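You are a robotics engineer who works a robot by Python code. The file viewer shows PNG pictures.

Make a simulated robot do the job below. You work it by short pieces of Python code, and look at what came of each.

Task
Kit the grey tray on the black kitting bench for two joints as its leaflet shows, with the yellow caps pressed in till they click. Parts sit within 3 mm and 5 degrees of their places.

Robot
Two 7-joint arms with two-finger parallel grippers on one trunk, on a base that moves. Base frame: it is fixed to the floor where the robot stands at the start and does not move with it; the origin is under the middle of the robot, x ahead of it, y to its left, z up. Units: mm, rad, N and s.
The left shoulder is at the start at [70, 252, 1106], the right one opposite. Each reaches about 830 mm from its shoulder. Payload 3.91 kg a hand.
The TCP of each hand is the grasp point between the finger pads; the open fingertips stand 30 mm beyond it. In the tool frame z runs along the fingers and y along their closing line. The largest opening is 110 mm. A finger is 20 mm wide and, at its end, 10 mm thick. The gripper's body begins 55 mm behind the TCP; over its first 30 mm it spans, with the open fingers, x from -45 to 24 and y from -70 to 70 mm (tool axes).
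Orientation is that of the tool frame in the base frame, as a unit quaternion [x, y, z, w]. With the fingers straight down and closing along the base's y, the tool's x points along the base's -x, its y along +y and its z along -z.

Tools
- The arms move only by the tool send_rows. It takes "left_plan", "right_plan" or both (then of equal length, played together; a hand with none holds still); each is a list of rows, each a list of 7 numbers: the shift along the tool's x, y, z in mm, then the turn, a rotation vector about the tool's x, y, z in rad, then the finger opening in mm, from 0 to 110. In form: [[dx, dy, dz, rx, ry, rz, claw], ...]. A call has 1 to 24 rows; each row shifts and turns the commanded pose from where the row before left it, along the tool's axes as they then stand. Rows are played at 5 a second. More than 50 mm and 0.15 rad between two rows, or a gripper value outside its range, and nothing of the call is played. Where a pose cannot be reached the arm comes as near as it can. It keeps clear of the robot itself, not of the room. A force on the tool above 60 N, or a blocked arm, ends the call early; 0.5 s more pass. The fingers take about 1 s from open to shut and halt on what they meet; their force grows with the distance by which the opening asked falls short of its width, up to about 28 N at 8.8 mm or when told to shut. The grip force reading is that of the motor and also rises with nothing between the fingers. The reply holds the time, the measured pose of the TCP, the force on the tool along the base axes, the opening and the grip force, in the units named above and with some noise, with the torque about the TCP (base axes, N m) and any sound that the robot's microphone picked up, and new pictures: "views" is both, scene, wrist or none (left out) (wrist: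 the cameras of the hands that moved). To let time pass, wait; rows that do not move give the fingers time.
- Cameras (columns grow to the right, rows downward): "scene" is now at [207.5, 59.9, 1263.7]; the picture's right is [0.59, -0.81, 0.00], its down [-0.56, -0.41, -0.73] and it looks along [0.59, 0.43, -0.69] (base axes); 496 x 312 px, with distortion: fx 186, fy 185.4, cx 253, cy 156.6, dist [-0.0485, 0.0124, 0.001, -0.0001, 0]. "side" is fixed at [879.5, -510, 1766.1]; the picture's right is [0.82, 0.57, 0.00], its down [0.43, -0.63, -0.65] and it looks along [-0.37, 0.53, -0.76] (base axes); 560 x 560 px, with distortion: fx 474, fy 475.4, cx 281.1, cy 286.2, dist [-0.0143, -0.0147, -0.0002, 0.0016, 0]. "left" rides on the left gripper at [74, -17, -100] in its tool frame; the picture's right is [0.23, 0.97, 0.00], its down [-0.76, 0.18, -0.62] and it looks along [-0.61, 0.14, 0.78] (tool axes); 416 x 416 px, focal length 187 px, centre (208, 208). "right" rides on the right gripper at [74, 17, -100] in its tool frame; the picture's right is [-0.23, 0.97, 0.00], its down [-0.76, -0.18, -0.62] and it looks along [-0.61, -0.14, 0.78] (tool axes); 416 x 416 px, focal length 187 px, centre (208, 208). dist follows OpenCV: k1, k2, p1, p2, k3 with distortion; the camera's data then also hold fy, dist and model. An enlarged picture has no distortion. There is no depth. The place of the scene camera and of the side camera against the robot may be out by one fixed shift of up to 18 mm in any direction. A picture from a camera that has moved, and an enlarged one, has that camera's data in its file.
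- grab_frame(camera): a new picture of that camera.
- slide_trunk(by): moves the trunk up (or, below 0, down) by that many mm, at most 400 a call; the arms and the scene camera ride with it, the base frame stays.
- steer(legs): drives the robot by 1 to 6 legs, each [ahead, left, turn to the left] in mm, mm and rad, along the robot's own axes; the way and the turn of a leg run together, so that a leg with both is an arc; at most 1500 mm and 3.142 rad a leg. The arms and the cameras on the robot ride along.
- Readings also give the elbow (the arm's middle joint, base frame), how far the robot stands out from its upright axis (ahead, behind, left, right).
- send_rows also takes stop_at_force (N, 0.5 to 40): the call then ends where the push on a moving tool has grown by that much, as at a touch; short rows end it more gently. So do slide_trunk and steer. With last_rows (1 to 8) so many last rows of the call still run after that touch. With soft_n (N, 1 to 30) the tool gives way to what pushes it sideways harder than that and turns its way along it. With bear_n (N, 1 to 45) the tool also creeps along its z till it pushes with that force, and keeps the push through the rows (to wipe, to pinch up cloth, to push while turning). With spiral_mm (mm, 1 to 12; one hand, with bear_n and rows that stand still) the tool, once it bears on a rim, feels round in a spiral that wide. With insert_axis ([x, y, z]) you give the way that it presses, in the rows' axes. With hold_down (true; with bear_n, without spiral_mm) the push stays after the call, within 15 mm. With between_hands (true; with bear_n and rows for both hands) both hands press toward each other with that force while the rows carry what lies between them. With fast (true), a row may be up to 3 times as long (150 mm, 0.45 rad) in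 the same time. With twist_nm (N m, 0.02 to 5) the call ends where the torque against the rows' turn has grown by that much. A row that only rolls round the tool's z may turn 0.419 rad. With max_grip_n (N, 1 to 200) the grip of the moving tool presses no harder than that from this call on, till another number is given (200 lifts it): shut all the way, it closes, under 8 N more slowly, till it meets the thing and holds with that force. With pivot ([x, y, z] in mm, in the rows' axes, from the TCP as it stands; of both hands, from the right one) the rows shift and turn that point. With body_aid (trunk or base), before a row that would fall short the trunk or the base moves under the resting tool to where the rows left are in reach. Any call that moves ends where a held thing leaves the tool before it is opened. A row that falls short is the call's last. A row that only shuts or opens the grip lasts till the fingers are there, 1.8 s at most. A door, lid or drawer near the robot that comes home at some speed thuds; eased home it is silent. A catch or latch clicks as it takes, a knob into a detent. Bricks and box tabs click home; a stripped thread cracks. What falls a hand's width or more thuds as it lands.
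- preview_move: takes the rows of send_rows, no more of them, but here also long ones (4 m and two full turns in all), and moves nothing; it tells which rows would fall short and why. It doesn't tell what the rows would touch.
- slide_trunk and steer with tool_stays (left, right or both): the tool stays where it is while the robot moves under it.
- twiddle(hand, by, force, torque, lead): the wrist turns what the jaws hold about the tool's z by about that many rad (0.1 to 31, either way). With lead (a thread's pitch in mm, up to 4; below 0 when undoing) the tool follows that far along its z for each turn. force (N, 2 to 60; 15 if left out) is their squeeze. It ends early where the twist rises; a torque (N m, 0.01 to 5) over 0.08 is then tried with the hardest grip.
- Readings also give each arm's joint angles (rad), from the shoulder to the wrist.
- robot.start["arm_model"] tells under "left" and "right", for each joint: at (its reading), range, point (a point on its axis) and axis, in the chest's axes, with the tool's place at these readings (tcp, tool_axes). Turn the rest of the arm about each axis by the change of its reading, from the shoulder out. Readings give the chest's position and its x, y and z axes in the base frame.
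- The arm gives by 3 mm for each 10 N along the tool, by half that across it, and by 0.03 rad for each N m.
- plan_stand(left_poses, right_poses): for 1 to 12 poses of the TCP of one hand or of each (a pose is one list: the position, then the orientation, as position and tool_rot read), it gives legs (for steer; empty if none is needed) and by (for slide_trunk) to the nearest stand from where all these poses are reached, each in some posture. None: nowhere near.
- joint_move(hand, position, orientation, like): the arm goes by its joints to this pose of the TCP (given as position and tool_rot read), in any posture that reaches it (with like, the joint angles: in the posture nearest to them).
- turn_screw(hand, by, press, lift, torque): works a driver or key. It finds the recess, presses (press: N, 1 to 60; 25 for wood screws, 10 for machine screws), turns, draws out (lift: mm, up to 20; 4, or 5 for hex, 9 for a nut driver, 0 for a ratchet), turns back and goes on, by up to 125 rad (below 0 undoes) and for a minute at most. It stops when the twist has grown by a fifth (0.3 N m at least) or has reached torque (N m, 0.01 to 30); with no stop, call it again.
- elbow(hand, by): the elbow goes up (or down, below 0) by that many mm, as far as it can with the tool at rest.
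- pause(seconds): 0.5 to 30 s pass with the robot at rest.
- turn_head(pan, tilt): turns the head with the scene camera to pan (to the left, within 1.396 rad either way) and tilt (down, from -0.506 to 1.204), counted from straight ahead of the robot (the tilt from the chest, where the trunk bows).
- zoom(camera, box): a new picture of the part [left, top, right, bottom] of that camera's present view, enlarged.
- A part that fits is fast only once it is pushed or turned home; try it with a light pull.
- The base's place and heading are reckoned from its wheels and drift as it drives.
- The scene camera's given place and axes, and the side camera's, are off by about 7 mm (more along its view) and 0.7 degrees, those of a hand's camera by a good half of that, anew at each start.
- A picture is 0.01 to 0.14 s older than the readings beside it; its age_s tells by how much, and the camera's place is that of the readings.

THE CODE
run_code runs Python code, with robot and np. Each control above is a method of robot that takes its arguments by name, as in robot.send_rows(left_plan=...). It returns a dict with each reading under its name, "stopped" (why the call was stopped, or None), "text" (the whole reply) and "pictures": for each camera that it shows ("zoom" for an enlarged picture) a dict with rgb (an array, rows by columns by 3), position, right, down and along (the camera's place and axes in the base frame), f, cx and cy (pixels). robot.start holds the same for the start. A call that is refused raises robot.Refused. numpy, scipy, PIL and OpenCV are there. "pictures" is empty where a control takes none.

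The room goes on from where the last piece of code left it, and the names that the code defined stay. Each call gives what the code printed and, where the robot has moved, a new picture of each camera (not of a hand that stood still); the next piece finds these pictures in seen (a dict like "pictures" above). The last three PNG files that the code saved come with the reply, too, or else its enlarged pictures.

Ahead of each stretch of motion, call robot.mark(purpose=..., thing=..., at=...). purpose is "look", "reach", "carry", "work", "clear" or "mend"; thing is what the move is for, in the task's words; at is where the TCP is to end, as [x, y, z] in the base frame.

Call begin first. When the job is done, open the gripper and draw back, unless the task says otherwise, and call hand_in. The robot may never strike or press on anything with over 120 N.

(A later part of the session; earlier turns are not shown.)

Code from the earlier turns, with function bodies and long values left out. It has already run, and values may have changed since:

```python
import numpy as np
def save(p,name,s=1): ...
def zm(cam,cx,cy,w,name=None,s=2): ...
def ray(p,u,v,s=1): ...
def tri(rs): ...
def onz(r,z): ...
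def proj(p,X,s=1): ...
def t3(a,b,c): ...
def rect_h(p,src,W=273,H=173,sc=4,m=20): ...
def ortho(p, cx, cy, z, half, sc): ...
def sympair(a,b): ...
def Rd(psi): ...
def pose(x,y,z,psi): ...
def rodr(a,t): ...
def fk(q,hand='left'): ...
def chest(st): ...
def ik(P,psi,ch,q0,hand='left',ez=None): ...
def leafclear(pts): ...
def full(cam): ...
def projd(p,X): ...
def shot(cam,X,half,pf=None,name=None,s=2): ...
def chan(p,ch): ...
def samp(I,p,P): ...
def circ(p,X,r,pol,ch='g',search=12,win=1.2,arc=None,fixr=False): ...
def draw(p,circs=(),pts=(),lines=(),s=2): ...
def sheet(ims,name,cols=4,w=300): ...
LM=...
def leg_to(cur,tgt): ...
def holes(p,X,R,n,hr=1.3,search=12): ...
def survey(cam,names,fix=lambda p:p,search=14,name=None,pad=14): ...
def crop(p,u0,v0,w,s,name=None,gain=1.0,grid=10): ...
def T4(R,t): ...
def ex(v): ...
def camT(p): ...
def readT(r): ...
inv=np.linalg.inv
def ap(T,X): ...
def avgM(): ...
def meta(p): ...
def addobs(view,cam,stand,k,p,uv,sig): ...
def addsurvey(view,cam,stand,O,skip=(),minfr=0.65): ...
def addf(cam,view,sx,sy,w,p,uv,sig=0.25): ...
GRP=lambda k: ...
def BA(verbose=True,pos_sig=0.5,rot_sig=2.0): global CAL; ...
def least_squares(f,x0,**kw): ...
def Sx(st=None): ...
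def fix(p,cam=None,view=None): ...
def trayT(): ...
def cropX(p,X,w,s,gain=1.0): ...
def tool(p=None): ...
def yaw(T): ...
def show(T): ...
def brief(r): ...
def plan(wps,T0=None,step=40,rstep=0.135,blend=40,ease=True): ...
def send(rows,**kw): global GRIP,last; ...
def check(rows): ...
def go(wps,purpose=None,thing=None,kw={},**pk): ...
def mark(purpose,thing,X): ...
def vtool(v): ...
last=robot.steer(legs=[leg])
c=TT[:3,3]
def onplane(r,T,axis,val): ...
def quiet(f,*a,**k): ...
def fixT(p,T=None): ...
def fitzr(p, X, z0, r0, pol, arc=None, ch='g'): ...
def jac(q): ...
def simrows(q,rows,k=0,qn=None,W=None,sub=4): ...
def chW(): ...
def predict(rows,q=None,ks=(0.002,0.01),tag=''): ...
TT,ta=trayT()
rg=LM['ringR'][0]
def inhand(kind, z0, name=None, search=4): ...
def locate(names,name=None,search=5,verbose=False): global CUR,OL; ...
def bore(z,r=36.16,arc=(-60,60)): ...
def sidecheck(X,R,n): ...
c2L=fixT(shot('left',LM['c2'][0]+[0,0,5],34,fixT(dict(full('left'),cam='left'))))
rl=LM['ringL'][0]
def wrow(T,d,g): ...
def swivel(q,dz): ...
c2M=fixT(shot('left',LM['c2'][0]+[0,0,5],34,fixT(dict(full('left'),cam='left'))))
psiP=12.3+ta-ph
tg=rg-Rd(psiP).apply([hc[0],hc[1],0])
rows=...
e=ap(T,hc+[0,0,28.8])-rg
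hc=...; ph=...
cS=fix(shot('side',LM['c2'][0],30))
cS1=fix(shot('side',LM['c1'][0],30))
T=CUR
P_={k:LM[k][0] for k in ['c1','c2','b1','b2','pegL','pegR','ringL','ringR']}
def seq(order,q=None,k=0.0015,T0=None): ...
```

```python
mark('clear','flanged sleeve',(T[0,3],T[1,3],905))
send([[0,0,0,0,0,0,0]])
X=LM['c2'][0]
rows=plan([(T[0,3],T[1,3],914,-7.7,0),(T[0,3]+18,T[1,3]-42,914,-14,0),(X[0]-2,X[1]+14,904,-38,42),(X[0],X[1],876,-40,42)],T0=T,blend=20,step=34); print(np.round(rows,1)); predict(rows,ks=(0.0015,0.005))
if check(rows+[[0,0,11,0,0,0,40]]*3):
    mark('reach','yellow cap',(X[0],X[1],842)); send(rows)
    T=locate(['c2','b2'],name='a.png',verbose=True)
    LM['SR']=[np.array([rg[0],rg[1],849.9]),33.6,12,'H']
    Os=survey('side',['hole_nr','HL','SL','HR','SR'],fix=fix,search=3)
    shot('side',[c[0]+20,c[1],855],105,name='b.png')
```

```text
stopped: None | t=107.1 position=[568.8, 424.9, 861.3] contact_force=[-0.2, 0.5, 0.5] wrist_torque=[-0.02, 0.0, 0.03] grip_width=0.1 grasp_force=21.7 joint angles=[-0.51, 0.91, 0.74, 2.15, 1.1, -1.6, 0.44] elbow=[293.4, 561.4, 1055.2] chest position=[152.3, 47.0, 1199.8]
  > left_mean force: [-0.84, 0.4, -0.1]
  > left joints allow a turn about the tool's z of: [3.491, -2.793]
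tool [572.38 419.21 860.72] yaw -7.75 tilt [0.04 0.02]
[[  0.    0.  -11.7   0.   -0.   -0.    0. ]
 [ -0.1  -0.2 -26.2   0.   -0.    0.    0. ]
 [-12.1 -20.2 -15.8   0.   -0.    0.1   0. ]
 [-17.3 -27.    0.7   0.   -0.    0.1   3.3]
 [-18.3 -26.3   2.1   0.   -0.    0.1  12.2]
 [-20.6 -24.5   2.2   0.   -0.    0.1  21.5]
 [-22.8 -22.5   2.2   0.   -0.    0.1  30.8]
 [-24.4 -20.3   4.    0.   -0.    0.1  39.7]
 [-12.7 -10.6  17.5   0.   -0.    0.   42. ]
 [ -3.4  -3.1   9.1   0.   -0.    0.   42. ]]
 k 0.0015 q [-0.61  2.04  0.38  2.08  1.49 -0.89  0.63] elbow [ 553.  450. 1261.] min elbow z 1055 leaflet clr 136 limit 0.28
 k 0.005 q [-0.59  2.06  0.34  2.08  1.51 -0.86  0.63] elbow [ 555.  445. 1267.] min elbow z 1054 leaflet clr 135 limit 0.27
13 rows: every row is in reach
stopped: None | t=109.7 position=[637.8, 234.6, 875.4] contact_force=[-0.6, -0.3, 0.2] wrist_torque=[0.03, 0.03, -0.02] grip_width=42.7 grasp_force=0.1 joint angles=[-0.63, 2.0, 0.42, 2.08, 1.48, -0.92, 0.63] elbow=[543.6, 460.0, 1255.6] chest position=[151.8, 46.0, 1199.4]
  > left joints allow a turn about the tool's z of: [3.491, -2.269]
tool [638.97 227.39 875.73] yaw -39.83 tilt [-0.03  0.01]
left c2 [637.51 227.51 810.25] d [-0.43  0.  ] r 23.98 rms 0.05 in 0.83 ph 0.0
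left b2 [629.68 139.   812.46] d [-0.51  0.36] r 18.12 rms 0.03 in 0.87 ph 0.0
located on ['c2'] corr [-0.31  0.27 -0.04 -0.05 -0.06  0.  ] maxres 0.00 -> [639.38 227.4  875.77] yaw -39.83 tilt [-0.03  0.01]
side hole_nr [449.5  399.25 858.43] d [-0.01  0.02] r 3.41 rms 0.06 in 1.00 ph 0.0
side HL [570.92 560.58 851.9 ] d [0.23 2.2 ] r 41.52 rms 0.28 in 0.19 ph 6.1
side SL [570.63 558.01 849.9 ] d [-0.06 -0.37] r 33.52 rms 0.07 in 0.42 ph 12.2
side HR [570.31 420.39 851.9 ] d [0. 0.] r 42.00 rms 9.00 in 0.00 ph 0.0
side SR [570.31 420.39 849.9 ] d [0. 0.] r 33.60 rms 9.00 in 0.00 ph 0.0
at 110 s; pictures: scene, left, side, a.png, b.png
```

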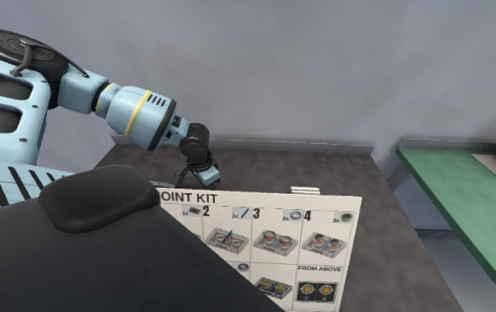

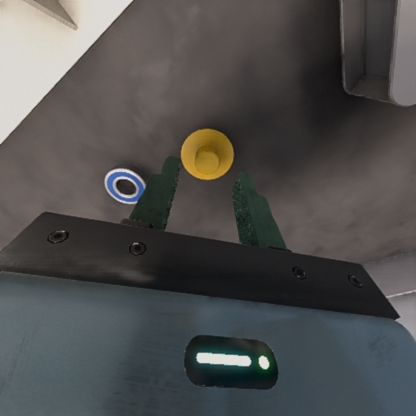

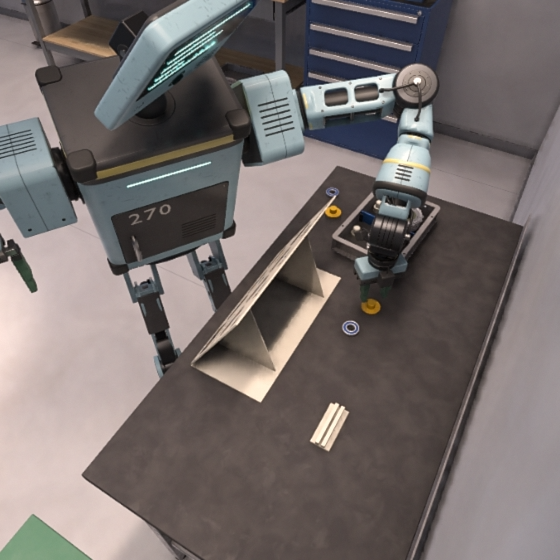

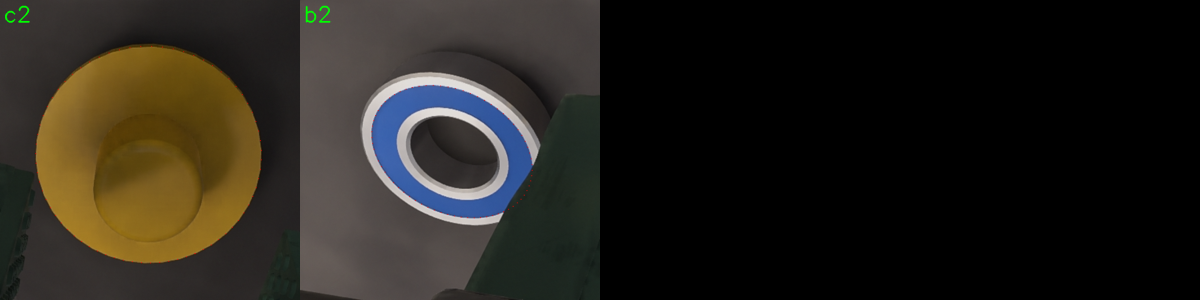

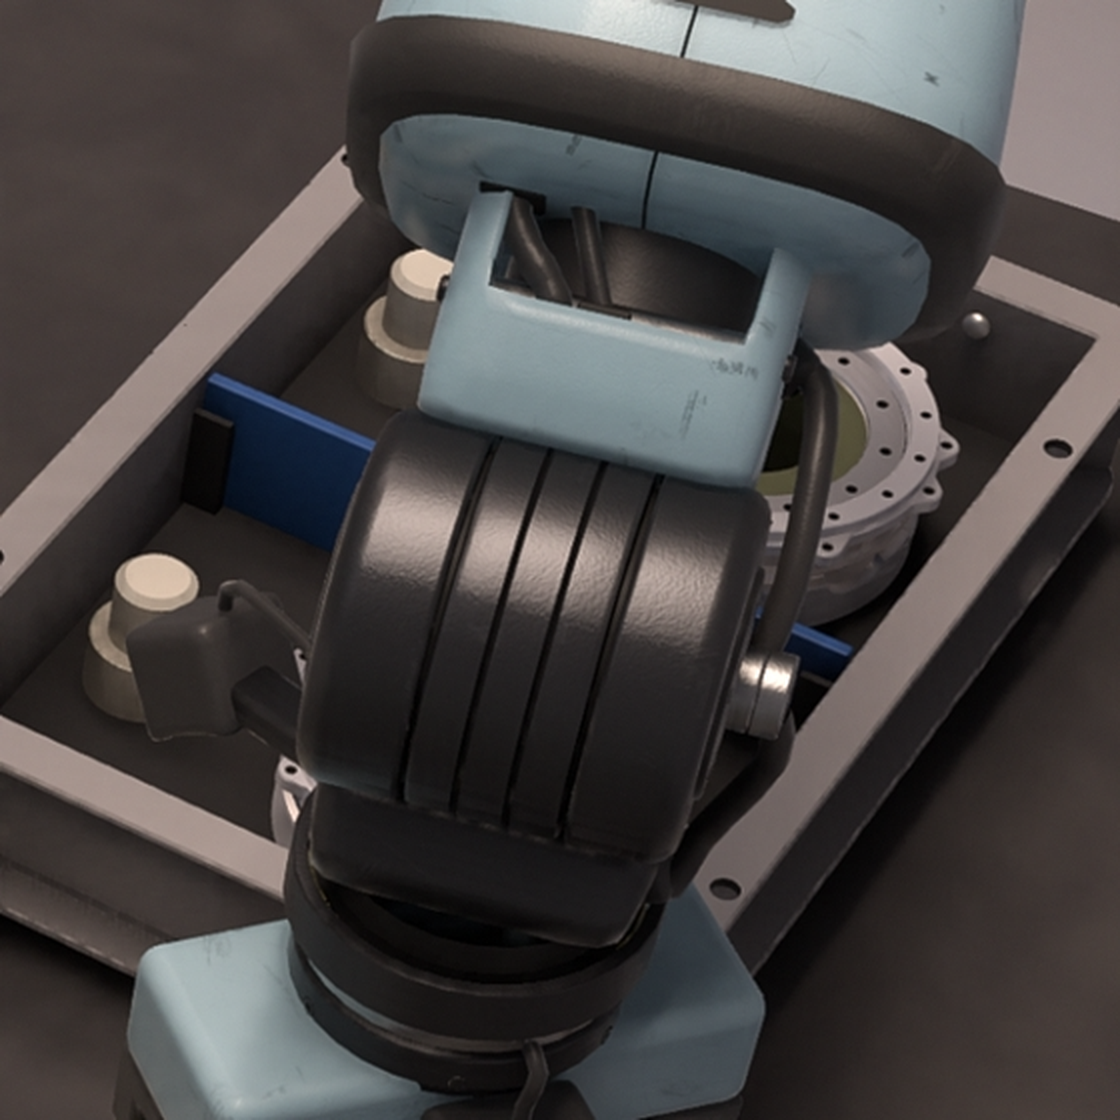

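```python
LM['b1'][1]=LM['b2'][1]=18.08
send(plan([(X[0],X[1],860,-40,38),(X[0],X[1],842.2,-40,34)],T0=T,step=12,blend=4)+[[0,0,0,0,0,0,0]])
hc,_=inhand('c',32,'a.png')
if 18<last['left_grip_width']<25:
    psiP=-10; tg=rg-Rd(psiP).apply([hc[0],hc[1],0]); T=tool()
    rows=plan([(T[0,3],T[1,3]+4,918,-38,0),(tg[0]+8,tg[1]-25,924,psiP-3),(tg[0],tg[1],910,psiP)],blend=35,step=34); predict(rows)
    if check(rows):
        mark('carry','yellow cap',(tg[0],tg[1],890)); send(rows)
        hc,_=inhand('c',hc[2]); T=locate(['hole_nr','hole_fr','hole_fl','pegR','pegL','HR','HL'],verbose=True)
        Ox=survey('left',['HR','SR','HL','SL'],fix=fixT,search=3,name='c.png',pad=8)
        shot('side',[c[0]+20,c[1],860],105,name='b.png')
```

```text
stopped: None | t=111.5 position=[634.5, 233.3, 841.9] contact_force=[-0.1, 0.1, -0.1] wrist_torque=[0.02, -0.06, 0.0] grip_width=20.7 grasp_force=27.9 joint angles=[-0.74, 2.05, 0.42, 2.04, 1.43, -0.83, 0.66] elbow=[558.4, 444.8, 1246.3] chest position=[151.8, 46.0, 1199.4]
  > left joints allow a turn about the tool's z of: [3.665, -2.269]
tool [637.73 227.72 841.52] yaw -40.30 tilt [-0.13 -0.01]
in hand at given z [ 0.26 -0.25 32.  ] by size [ 0.96 -0.41 30.66] r 24.25 rms 0.11 in 0.50 ph 0.00
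 k 0.002 q [-0.45  0.88  0.87  2.22  1.16 -1.8   0.39] elbow [ 300.  558. 1043.] min elbow z 1043 leaflet clr 133 limit 0.21
 k 0.01 q [-0.36  0.83  0.85  2.22  1.12 -1.87  0.35] elbow [ 300.  546. 1022.] min elbow z 1022 leaflet clr 129 limit 0.14
10 rows: every row is in reach
stopped: None | t=114.0 position=[565.8, 426.7, 910.7] contact_force=[-0.1, -0.1, -0.1] wrist_torque=[0.0, 0.0, 0.0] grip_width=20.6 grasp_force=28.2 joint angles=[-0.56, 0.93, 0.91, 2.22, 1.2, -1.71, 0.43] elbow=[294.1, 572.5, 1067.1] chest position=[152.1, 46.7, 1201.4]
  > left joints allow a turn about the tool's z of: [3.491, -2.618]
tool [570.36 419.78 910.94] yaw -9.82 tilt [0.21 0.03]
in hand at given z [ 1.05 -0.52 30.66] by size [ 0.99 -0.51 30.77] r 23.98 rms 0.08 in 0.41 ph 0.00
left hole_fr [634.08 374.96 858.43] d [ -4.82 -23.78] r 29.13 rms 0.11 in 0.23 ph 0.0
left hole_fl [638.6  577.38 858.43] d [-0.73 -2.18] r 3.42 rms 0.03 in 1.00 ph 0.0
left pegR [483.82 419.95 854.11] d [ 0.47 -0.71] r 7.63 rms 0.01 in 0.99 ph 0.0
left HR [570.76 419.46 851.9 ] d [ 0.45 -0.93] r 41.89 rms 0.03 in 0.69 ph 7.5
left HL [570.91 557.08 851.9 ] d [ 0.22 -1.3 ] r 41.88 rms 0.03 in 1.00 ph 8.0
located on ['hole_fl', 'pegR', 'HR', 'HL'] corr [ 0.83  0.43 -0.2  -4.64 -3.91 -0.12] maxres 0.15 -> [569.62 420.34 911.13] yaw -9.82 tilt [0.47 0.26]
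left HR [570.35 420.26 851.9 ] d [ 0.04 -0.13] r 41.94 rms 0.06 in 0.69 ph 7.4
left SR [570.12 420.4  849.9 ] d [-0.2   0.01] r 33.37 rms 0.08 in 0.67 ph 11.2
left HL [570.8 558.6 851.9] d [0.11 0.23] r 42.20 rms 0.12 in 1.00 ph 8.0
left SL [570.34 557.61 849.9 ] d [-0.35 -0.76] r 33.54 rms 0.09 in 1.00 ph 12.1
at 114 s; pictures: scene, left, side, a.png, c.png, b.png
```

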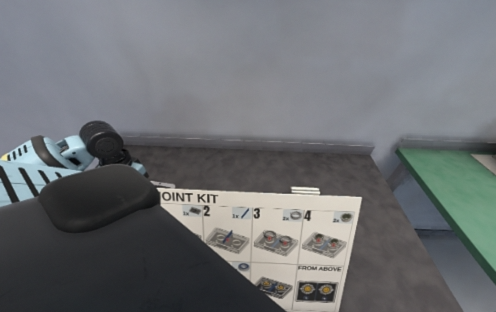

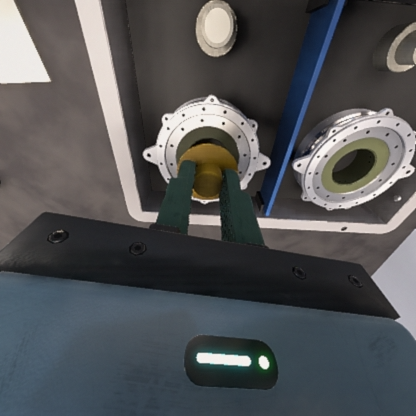

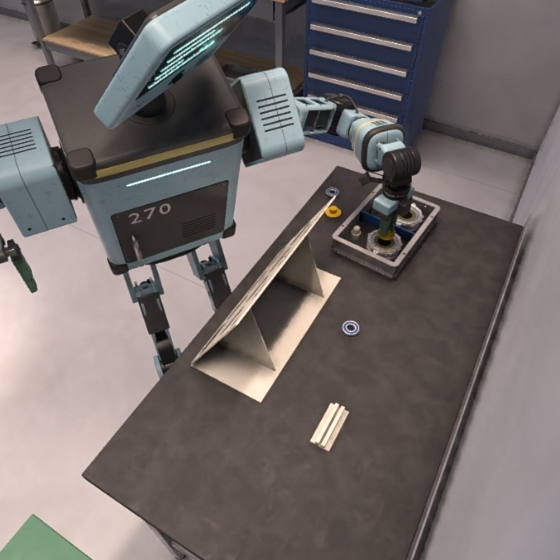

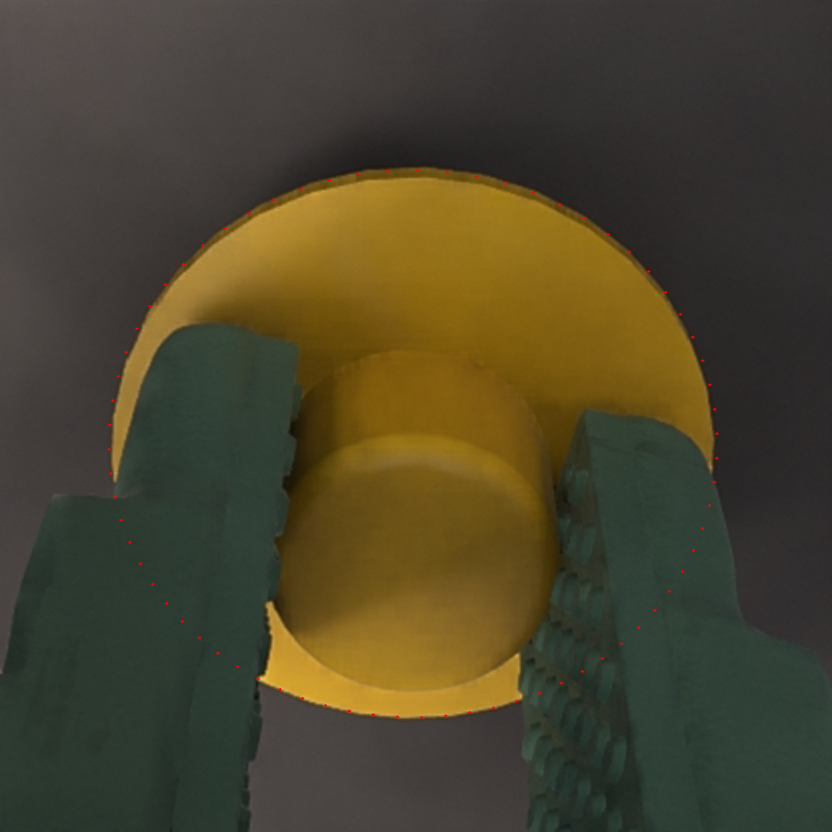

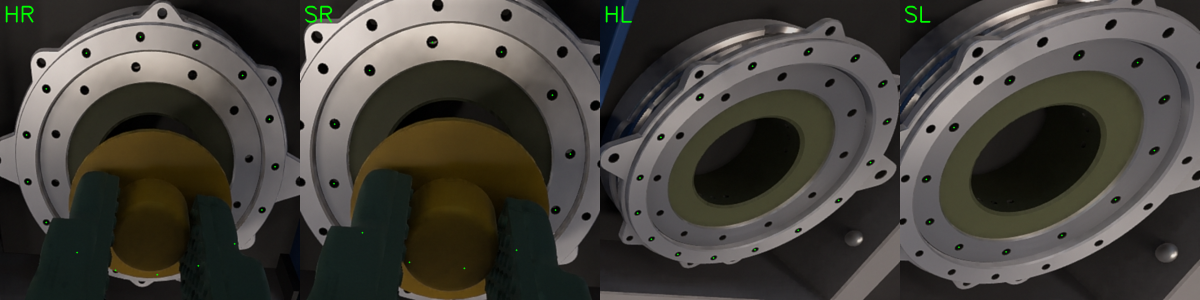

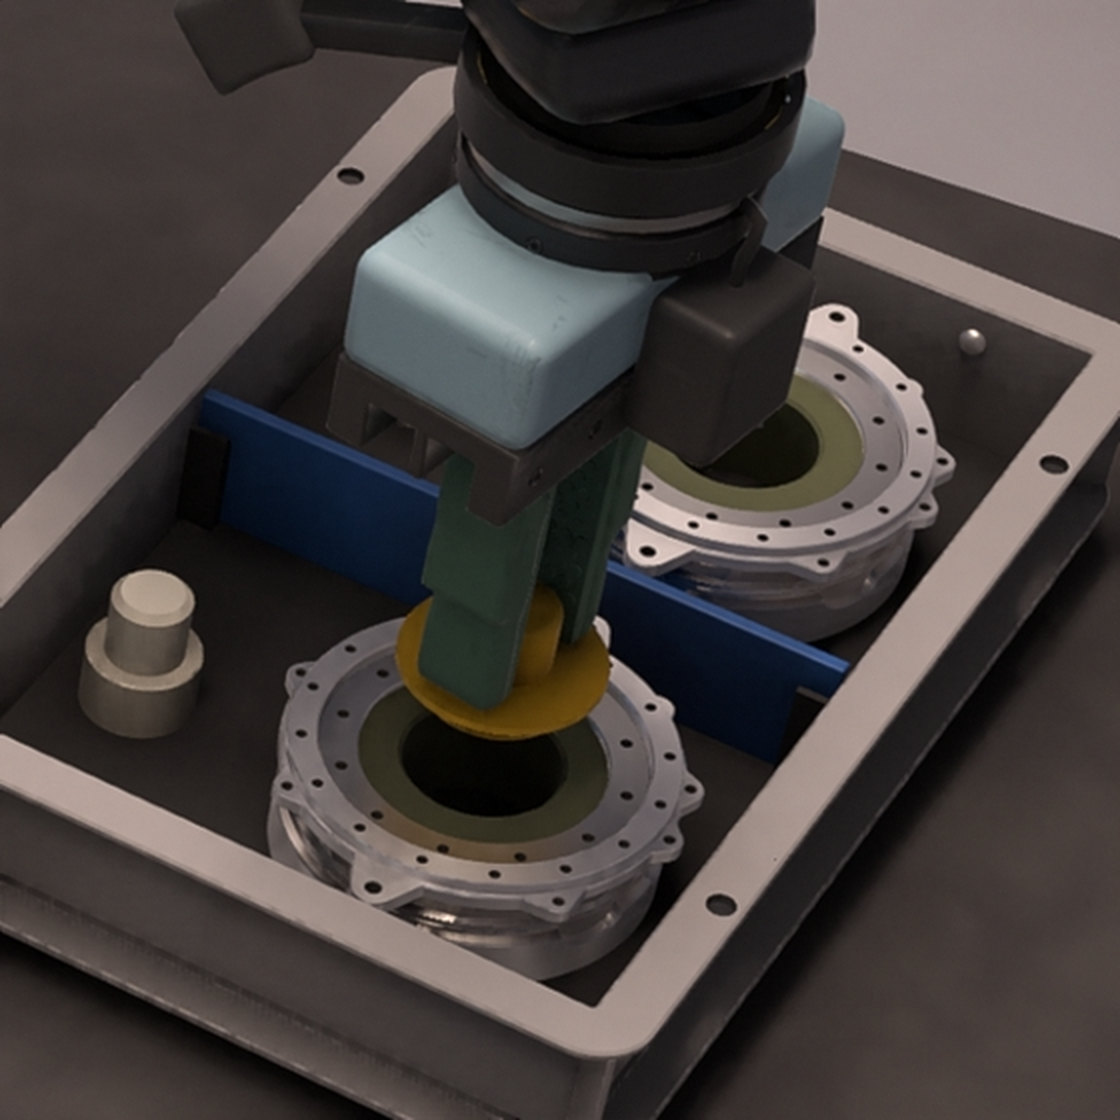

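```python
Os=survey('side',['HL','SL','HR','SR'],fix=fix,search=3)
hc=np.array([0.6,-0.4,31.3]); hb=hc+[0,0,9.8]
tg=rg-Rd(psiP).apply([hc[0],hc[1],0])
send(plan([(tg[0],tg[1],894,psiP,0)],T0=T,step=9))
T=locate(['pegR','HR','HL']); e=ap(T,hb)-rg; print('offset',e)
if np.linalg.norm(e[:2])<1.6 and 'HR' in OL:
    mark('work','yellow cap',(tg[0],tg[1],881.5))
    send([wrow(T,[-0.8*e[0],-0.8*e[1],-2],0)]+[wrow(T,[0,0,-2],0)]*10,stop_at_force=30)
    T=locate(['pegR','HL','HR']); hc2,_=inhand('c',31); print('cap disc',ap(T,hc2))
shot('side',[rg[0],rg[1],865],60,name='b.png')
```

```text
side HL [570.21 559.26 851.9 ] d [-0.48  0.89] r 41.99 rms 0.04 in 0.50 ph 8.1
side SL [570.55 558.06 849.9 ] d [-0.13 -0.32] r 33.54 rms 0.06 in 0.58 ph 12.1
side HR [570.15 421.27 851.9 ] d [-0.16  0.89] r 42.00 rms 0.04 in 0.75 ph 7.5
side SR [570.6  420.33 849.9 ] d [ 0.28 -0.06] r 33.55 rms 0.06 in 0.75 ph 11.3
stopped: None | t=115.1 position=[567.5, 427.2, 894.4] contact_force=[-0.7, 0.6, 0.2] wrist_torque=[-0.02, -0.01, 0.01] grip_width=20.6 grasp_force=27.9 joint angles=[-0.55, 0.93, 0.85, 2.19, 1.18, -1.67, 0.42] elbow=[297.1, 570.4, 1066.7] chest position=[152.2, 46.7, 1201.4]
  > left joints allow a turn about the tool's z of: [3.491, -2.793]
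tool [570.58 419.9  893.19] yaw -9.74 tilt [-0.53 -0.  ]
located on ['pegR', 'HR', 'HL'] corr [-0.77  1.21 -0.32 -1.48  0.12  0.39] maxres 0.10 -> [571.54 420.96 893.5 ] yaw -9.77 tilt [-0.52  0.08]
offset [ 0.19  0.34 17.47]
stopped: None | t=117.6 position=[567.8, 426.0, 882.3] contact_force=[-4.3, 4.0, 27.3] wrist_torque=[0.08, 0.14, -0.01] grip_width=20.7 grasp_force=28.0 joint angles=[-0.55, 0.93, 0.81, 2.17, 1.15, -1.64, 0.42] elbow=[297.6, 570.7, 1066.1] chest position=[150.4, 45.0, 1201.0]
  > left joints allow a turn about the tool's z of: [3.491, -2.793]
  > heard: snap
tool [570.23 420.44 882.02] yaw -9.84 tilt [-0.28  0.14]
located on ['HL', 'HR'] corr [-0.55  0.12 -0.24 -1.14  0.14  1.77] maxres 0.03 -> [570.79 420.46 882.26] yaw -9.94 tilt [-0.28  0.2 ]
in hand at given z [ 0.21 -0.22 31.  ] by size [ 0.2  -0.22 31.03] r 24.00 rms 0.06 in 0.58 ph 0.00
cap disc [570.41 420.39 851.23]
at 118 s; pictures: scene, left, side, b.png
```

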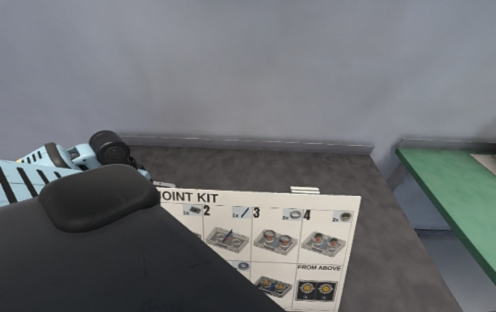

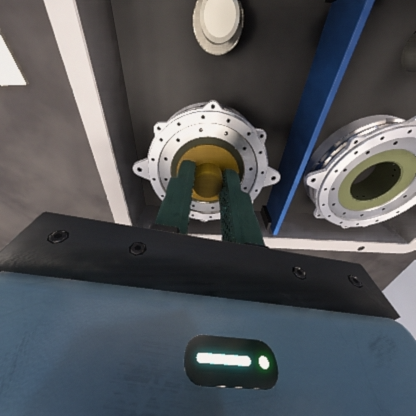

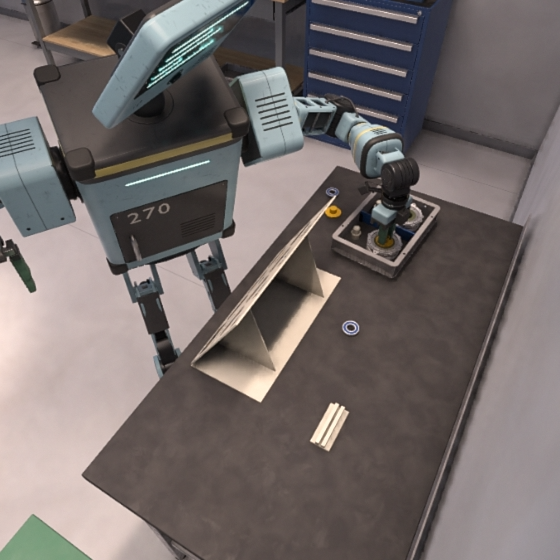

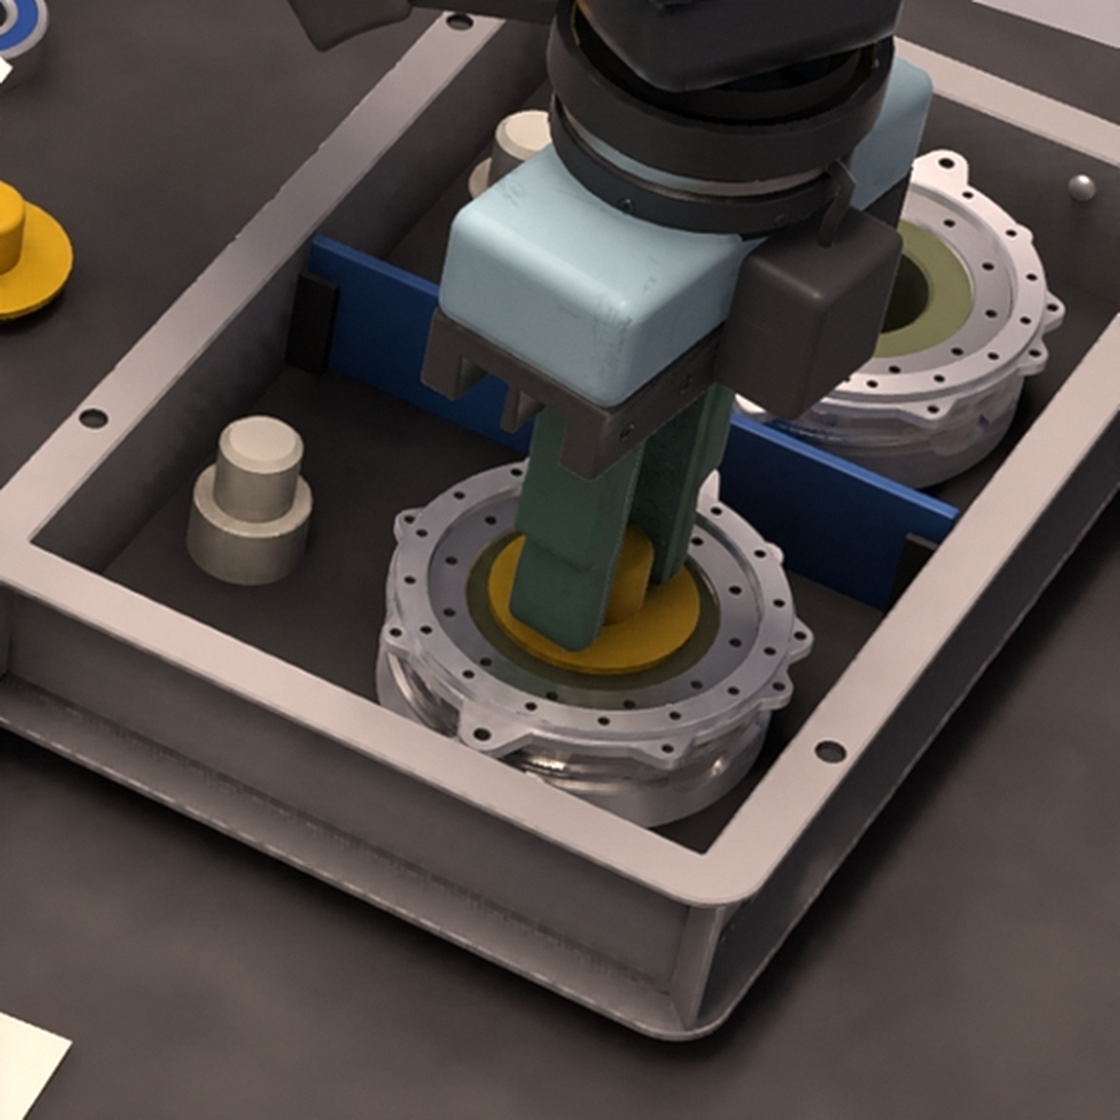

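```python
def sleeve_rel(z):
    # sleeve flange in the tool frame
    T0=T4(Rd(0).as_matrix(),[0,0,0]); pf=fixT(dict(full('left'),cam='left'),T0); X=np.array([0,0,-z]); out=[]
    for R,n,dz in ((33.55,12,0),(42,16,2.4)):
        p=fixT(shot('left',X,R+8,pf),T0); cc,rr,rms,fr,ph=holes(p,X+[0,0,dz],R,n,search=3); out.append((ap(inv(T0),cc)[:2].round(2),round(rr,2),fr))
    print('sleeve, housing in tool view',out)
sleeve_rel(33)
send([wrow(T,[0,0,d],0) for d in (5,4.5,3.2)]+[[0,0,0,0,0,0,0]]*2)
sleeve_rel(33); inhand('c',31)
Os=survey('side',['hole_nr','hole_fr','HR','SR'],fix=fix,search=4)
shot('side',[rg[0],rg[1],865],60,name='b.png')
```

```text
sleeve, housing in tool view [(array([ 0.28, -0.24]), np.float64(33.52), np.float64(0.8333333333333334)), (array([ 0.12, -0.2 ]), np.float64(42.09), np.float64(0.8125))]
stopped: None | t=118.7 position=[566.3, 426.5, 883.4] contact_force=[-1.1, 1.4, -2.7] wrist_torque=[0.17, 0.02, 0.01] grip_width=20.4 grasp_force=28.4 joint angles=[-0.55, 0.93, 0.82, 2.18, 1.15, -1.65, 0.42] elbow=[296.9, 569.9, 1064.9] chest position=[151.3, 47.2, 1200.1]
  > left_mean force: [-1.06, 2.02, -2.34]
  > left joints allow a turn about the tool's z of: [3.491, -2.793]
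tool [569.78 420.79 884.32] yaw -9.88 tilt [-0.59  0.2 ]
sleeve, housing in tool view [(array([ 0.27, -0.23]), np.float64(33.53), np.float64(0.8333333333333334)), (array([ 0.53, -0.02]), np.float64(41.72), np.float64(0.8125))]
in hand at given z [ 0.2  -0.22 31.  ] by size [ 0.21 -0.22 30.98] r 24.00 rms 0.05 in 0.53 ph 0.00
side hole_nr [449.52 399.2  858.43] d [ 0.01 -0.03] r 3.40 rms 0.06 in 1.00 ph 0.0
side hole_fr [639.09 398.62 858.43] d [ 0.19 -0.12] r 3.40 rms 0.04 in 1.00 ph 0.0
side HR [570.15 421.22 851.9 ] d [-0.16  0.83] r 41.99 rms 0.04 in 0.88 ph 7.5
side SR [569.89 421.12 849.9 ] d [-0.42  0.73] r 33.66 rms 0.15 in 0.83 ph 11.3
at 119 s; pictures: scene, side, b.png
```

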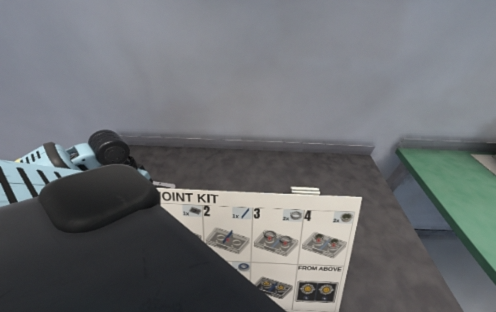

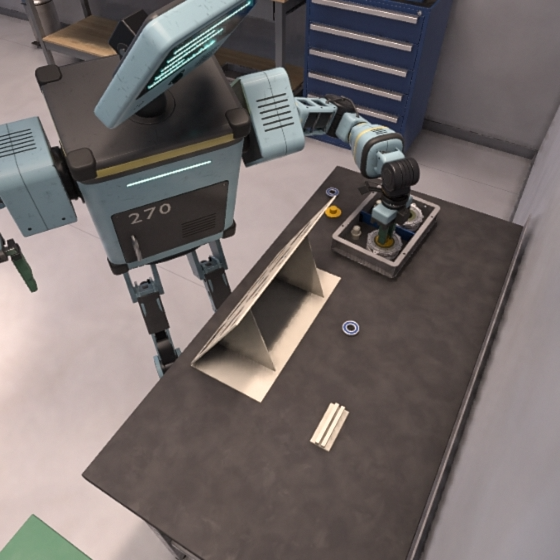

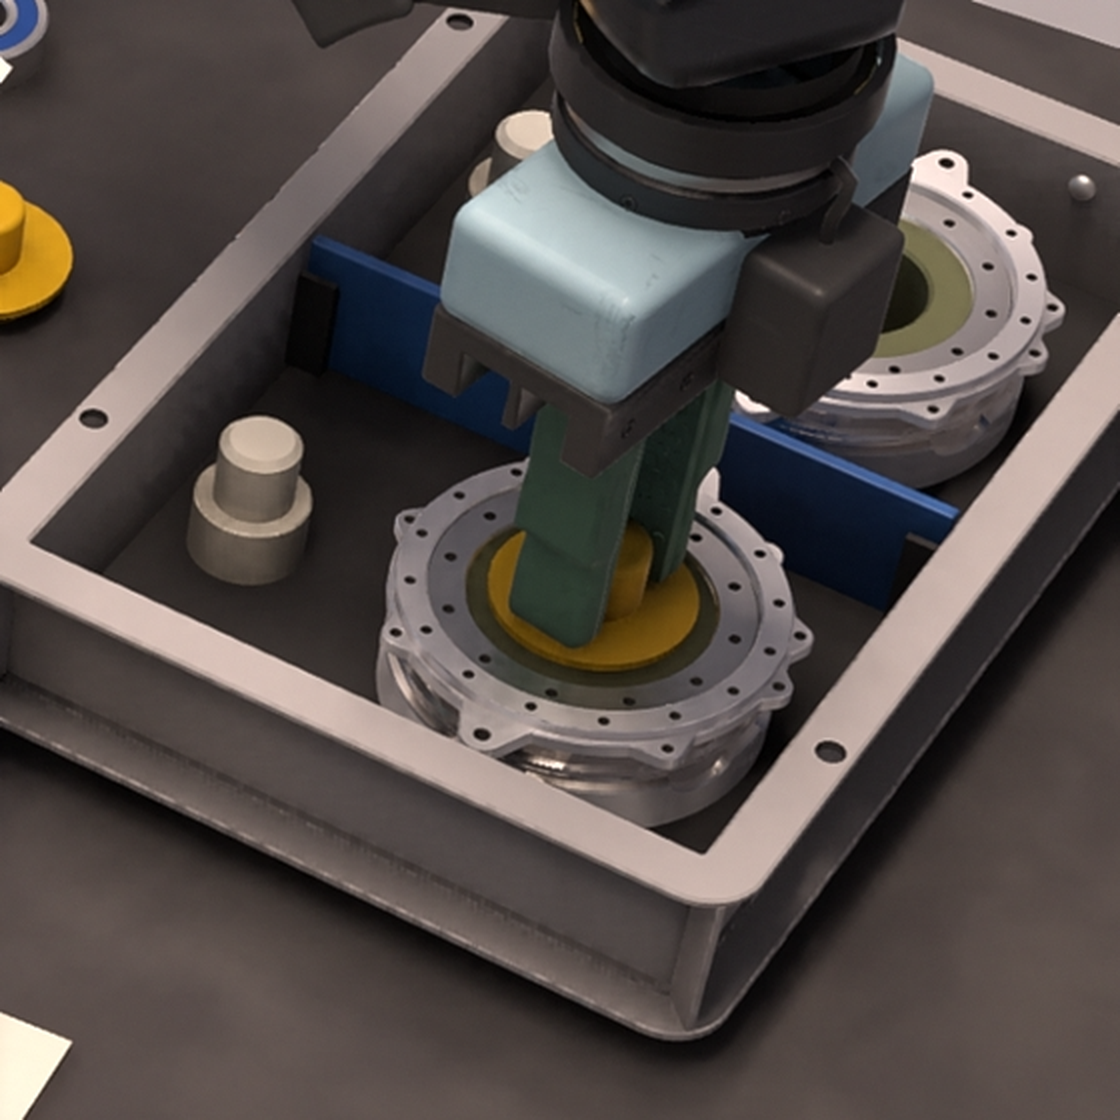

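```python
mark('clear','yellow cap',(T[0,3],T[1,3],910))
send([wrow(T,[0,0,-2.3],0),[0,0,0,0,0,0,40]])
X=LM['c1'][0]; T=tool()
rows=plan([(T[0,3],T[1,3],912,-10,40),(X[0]+22,X[1]+2,901,-10,42),(X[0],X[1],874,-10,42)],T0=T,blend=16,step=34); print(np.round(rows,1)); predict(rows,ks=(0.0015,0.005))
if check(rows+[[0,0,11,0,0,0,40]]*3):
    mark('reach','yellow cap',(X[0],X[1],842)); send(rows)
    T=locate(['c1','b1'],name='a.png',verbose=True)
    LM['CR']=[np.array([rg[0],rg[1],851.3]),24,-1,'y']
    Os=survey('side',['hole_fr','HL','SL','HR','SR','CR'],fix=fix,search=3)
    shot('side',[c[0]-20,c[1],855],135,name='b.png')
```

```text
stopped: None | t=119.4 position=[566.8, 426.0, 883.0] contact_force=[-0.6, -0.2, -0.5] wrist_torque=[0.03, -0.05, -0.04] grip_width=39.6 grasp_force=0.2 joint angles=[-0.55, 0.92, 0.82, 2.18, 1.16, -1.64, 0.41] elbow=[294.8, 571.3, 1063.0] chest position=[151.4, 47.0, 1200.2]
  > left joints allow a turn about the tool's z of: [3.491, -2.793]
tool [570.17 420.85 882.77] yaw -9.85 tilt [-0.44 -0.36]
[[  0.1  -0.1 -12.3  -0.   -0.    0.   40. ]
 [ 16.7   3.  -15.9  -0.   -0.    0.   40.2]
 [ 33.2   6.2   2.1  -0.   -0.   -0.   40.5]
 [ 33.2   6.1   2.1  -0.   -0.   -0.   40.9]
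 [ 33.2   6.1   2.1  -0.   -0.   -0.   41.2]
 [ 33.2   6.1   2.   -0.   -0.   -0.   41.6]
 [ 33.    5.4   3.9  -0.   -0.   -0.   41.9]
 [ 19.   -2.5  17.1  -0.   -0.   -0.   42. ]
 [  6.6  -1.8   8.3  -0.   -0.   -0.   42. ]]
 k 0.0015 q [-0.9   0.2   1.09  2.46  1.06 -1.56 -0.09] elbow [  63.  482. 1081.] min elbow z 1059 leaflet clr 179 limit 0.05
 k 0.005 q [-0.89  0.19  1.09  2.46  1.05 -1.57 -0.1 ] elbow [  63.  480. 1076.] min elbow z 1055 leaflet clr 179 limit 0.05
12 rows: every row is in reach
stopped: None | t=121.7 position=[367.9, 487.9, 872.4] contact_force=[0.4, -0.4, -0.3] wrist_torque=[-0.01, 0.02, 0.01] grip_width=43.0 grasp_force=0.1 joint angles=[-0.86, 0.18, 1.1, 2.46, 1.04, -1.61, -0.12] elbow=[58.6, 474.7, 1069.6] chest position=[152.3, 45.3, 1199.7]
  > left joints allow a turn about the tool's z of: [2.967, -3.316]
tool [371.64 484.75 873.12] yaw -10.33 tilt [-0.06  0.34]
left c1 [369.54 486.35 810.25] d [-1.01  1.13] r 23.90 rms 0.06 in 0.84 ph 0.0
left b1 [318.8  565.84 812.46] d [-0.66  0.61] r 18.09 rms 0.02 in 1.00 ph 0.0
located on ['c1', 'b1'] corr [-0.78 -1.02 -0.96 -0.1   0.12 -0.22] maxres 0.03 -> [372.23 483.61 874.07] yaw -10.31 tilt [-0.07  0.35]
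side hole_fr [639.1  398.62 858.43] d [ 0.19 -0.12] r 3.39 rms 0.04 in 1.00 ph 0.0
side HL [570.23 559.24 851.9 ] d [-0.46  0.87] r 42.01 rms 0.04 in 1.00 ph 8.0
side SL [570.57 558.03 849.9 ] d [-0.12 -0.35] r 33.55 rms 0.05 in 1.00 ph 12.0
side HR [570.17 421.25 851.9 ] d [-0.14  0.86] r 42.00 rms 0.03 in 1.00 ph 7.5
side SR [570.48 420.21 849.9 ] d [ 0.16 -0.18] r 33.56 rms 0.04 in 1.00 ph 11.5
side CR [570.26 420.93 851.3 ] d [-0.06  0.54] r 24.08 rms 0.08 in 0.88 ph 0.0
at 122 s; pictures: scene, left, side, a.png, b.png
```

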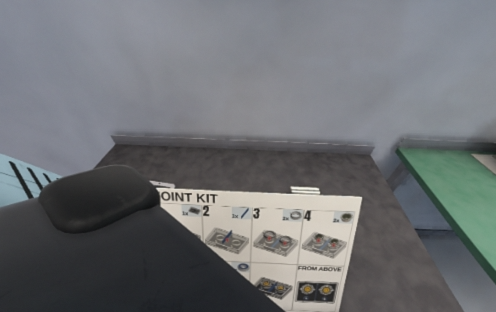

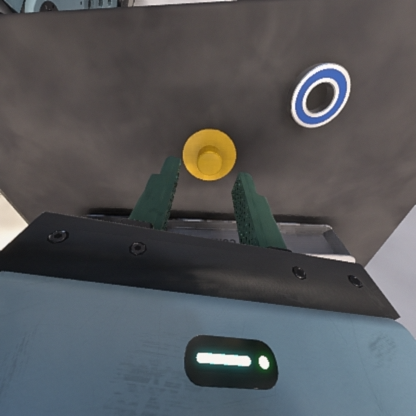

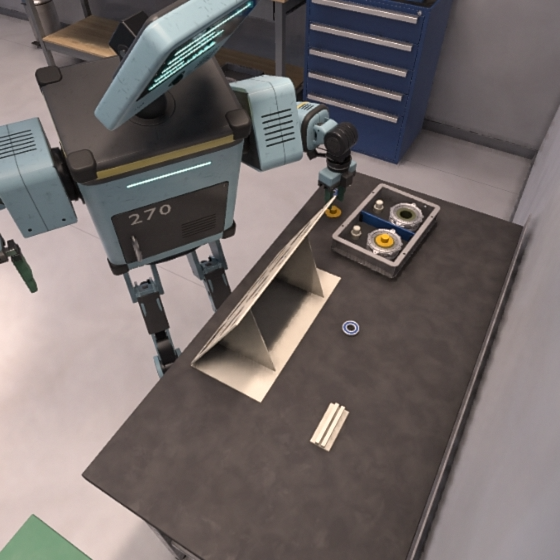

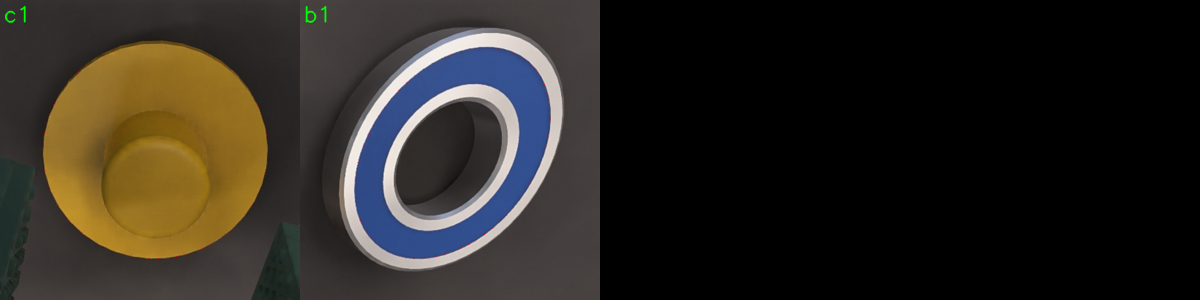

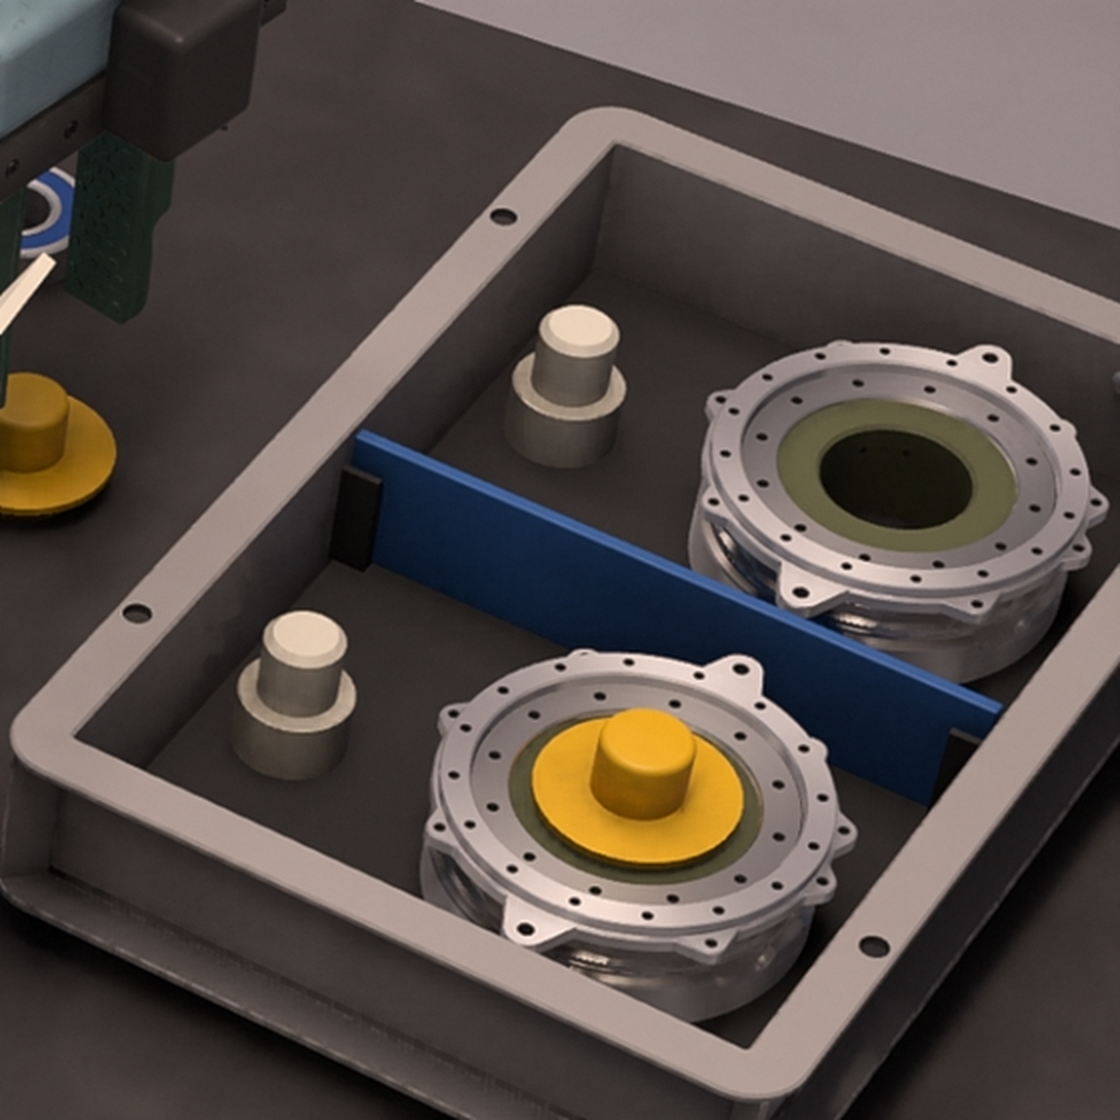

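```python
LM['HR'][0]=np.array([570.4,420.5,852.6]); LM['HL'][0]=np.array([570.5,558.4,852.6])
send(plan([(X[0],X[1],859,-10,38),(X[0],X[1],842.2,-10,34)],T0=T,step=12,blend=4)+[[0,0,0,0,0,0,0]])
hc,_=inhand('c',31.3,'a.png')
if 18<last['left_grip_width']<25:
    psiP=0; tg=rl-Rd(psiP).apply([hc[0],hc[1],0]); T=tool()
    rows=plan([(T[0,3]+1,T[1,3]+3,870,-10,0),(T[0,3]+12,T[1,3]+24,920,-9,0),(tg[0]-20,tg[1]-5,922,psiP),(tg[0],tg[1],908,psiP)],blend=22,step=34); predict(rows)
    if check(rows):
        mark('carry','yellow cap',(tg[0],tg[1],890)); send(rows)
        hc,_=inhand('c',31.3); T=locate(['hole_nl','hole_fr','pegR','pegL','HR','HL'],verbose=True); print('offset',ap(T,hc)-rl)
        shot('side',[c[0]+20,c[1]+30,860],105,name='b.png')
```

```text
stopped: None | t=123.4 position=[364.6, 488.2, 842.1] contact_force=[-0.2, 0.3, 0.3] wrist_torque=[-0.01, -0.04, 0.02] grip_width=20.6 grasp_force=28.0 joint angles=[-0.83, 0.16, 1.02, 2.39, 0.97, -1.54, -0.15] elbow=[56.6, 465.6, 1056.4] chest position=[152.2, 45.3, 1199.8]
  > left joints allow a turn about the tool's z of: [2.967, -3.491]
tool [370.19 486.85 841.38] yaw -9.91 tilt [ 0.02 -0.21]
in hand at given z [ 0.14 -0.12 31.3 ] by size [ 0.62 -0.23 30.37] r 24.17 rms 0.12 in 0.52 ph 0.00
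 k 0.002 q [-0.66  0.84  1.14  1.89  1.22 -1.68  0.14] elbow [ 264.  570. 1075.] min elbow z 1063 leaflet clr 228 limit 0.08
 k 0.01 q [-0.61  0.82  1.13  1.89  1.2  -1.72  0.12] elbow [ 265.  566. 1065.] min elbow z 1065 leaflet clr 227 limit 0.08
10 rows: every row is in reach
stopped: None | t=125.8 position=[565.2, 563.5, 907.8] contact_force=[0.1, -0.9, -0.4] wrist_torque=[0.01, 0.0, 0.01] grip_width=20.6 grasp_force=27.8 joint angles=[-0.68, 0.84, 1.14, 1.9, 1.23, -1.66, 0.14] elbow=[256.0, 574.5, 1075.5] chest position=[152.2, 45.3, 1199.8]
  > left joints allow a turn about the tool's z of: [3.142, -2.967]
tool [570.12 557.99 907.46] yaw 0.18 tilt [ 0.2  -0.19]
in hand at given z [ 0.28 -0.31 31.3 ] by size [ 0.59 -0.38 30.71] r 24.11 rms 0.10 in 0.47 ph 0.00
left hole_fr [637.25 399.45 858.43] d [-1.65  0.71] r 3.43 rms 0.03 in 1.00 ph 0.0
left pegL [483.57 558.09 854.11] d [-0.18 -0.46] r 7.63 rms 0.01 in 1.00 ph 0.0
left HR [569.61 420.47 852.6 ] d [-0.79 -0.03] r 41.71 rms 0.02 in 0.69 ph 7.4
left HL [569.91 557.49 852.6 ] d [-0.59 -0.91] r 41.71 rms 0.14 in 0.75 ph 7.9
located on ['hole_fr', 'pegL', 'HR', 'HL'] corr [ 0.05  0.73 -0.8   1.23 -5.13 -1.05] maxres 0.16 -> [570.07 558.72 908.25] yaw 0.24 tilt [ 0.49 -0.26]
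offset [-0.94 -0.17 42.61]
at 126 s; pictures: scene, left, side, a.png, b.png
```

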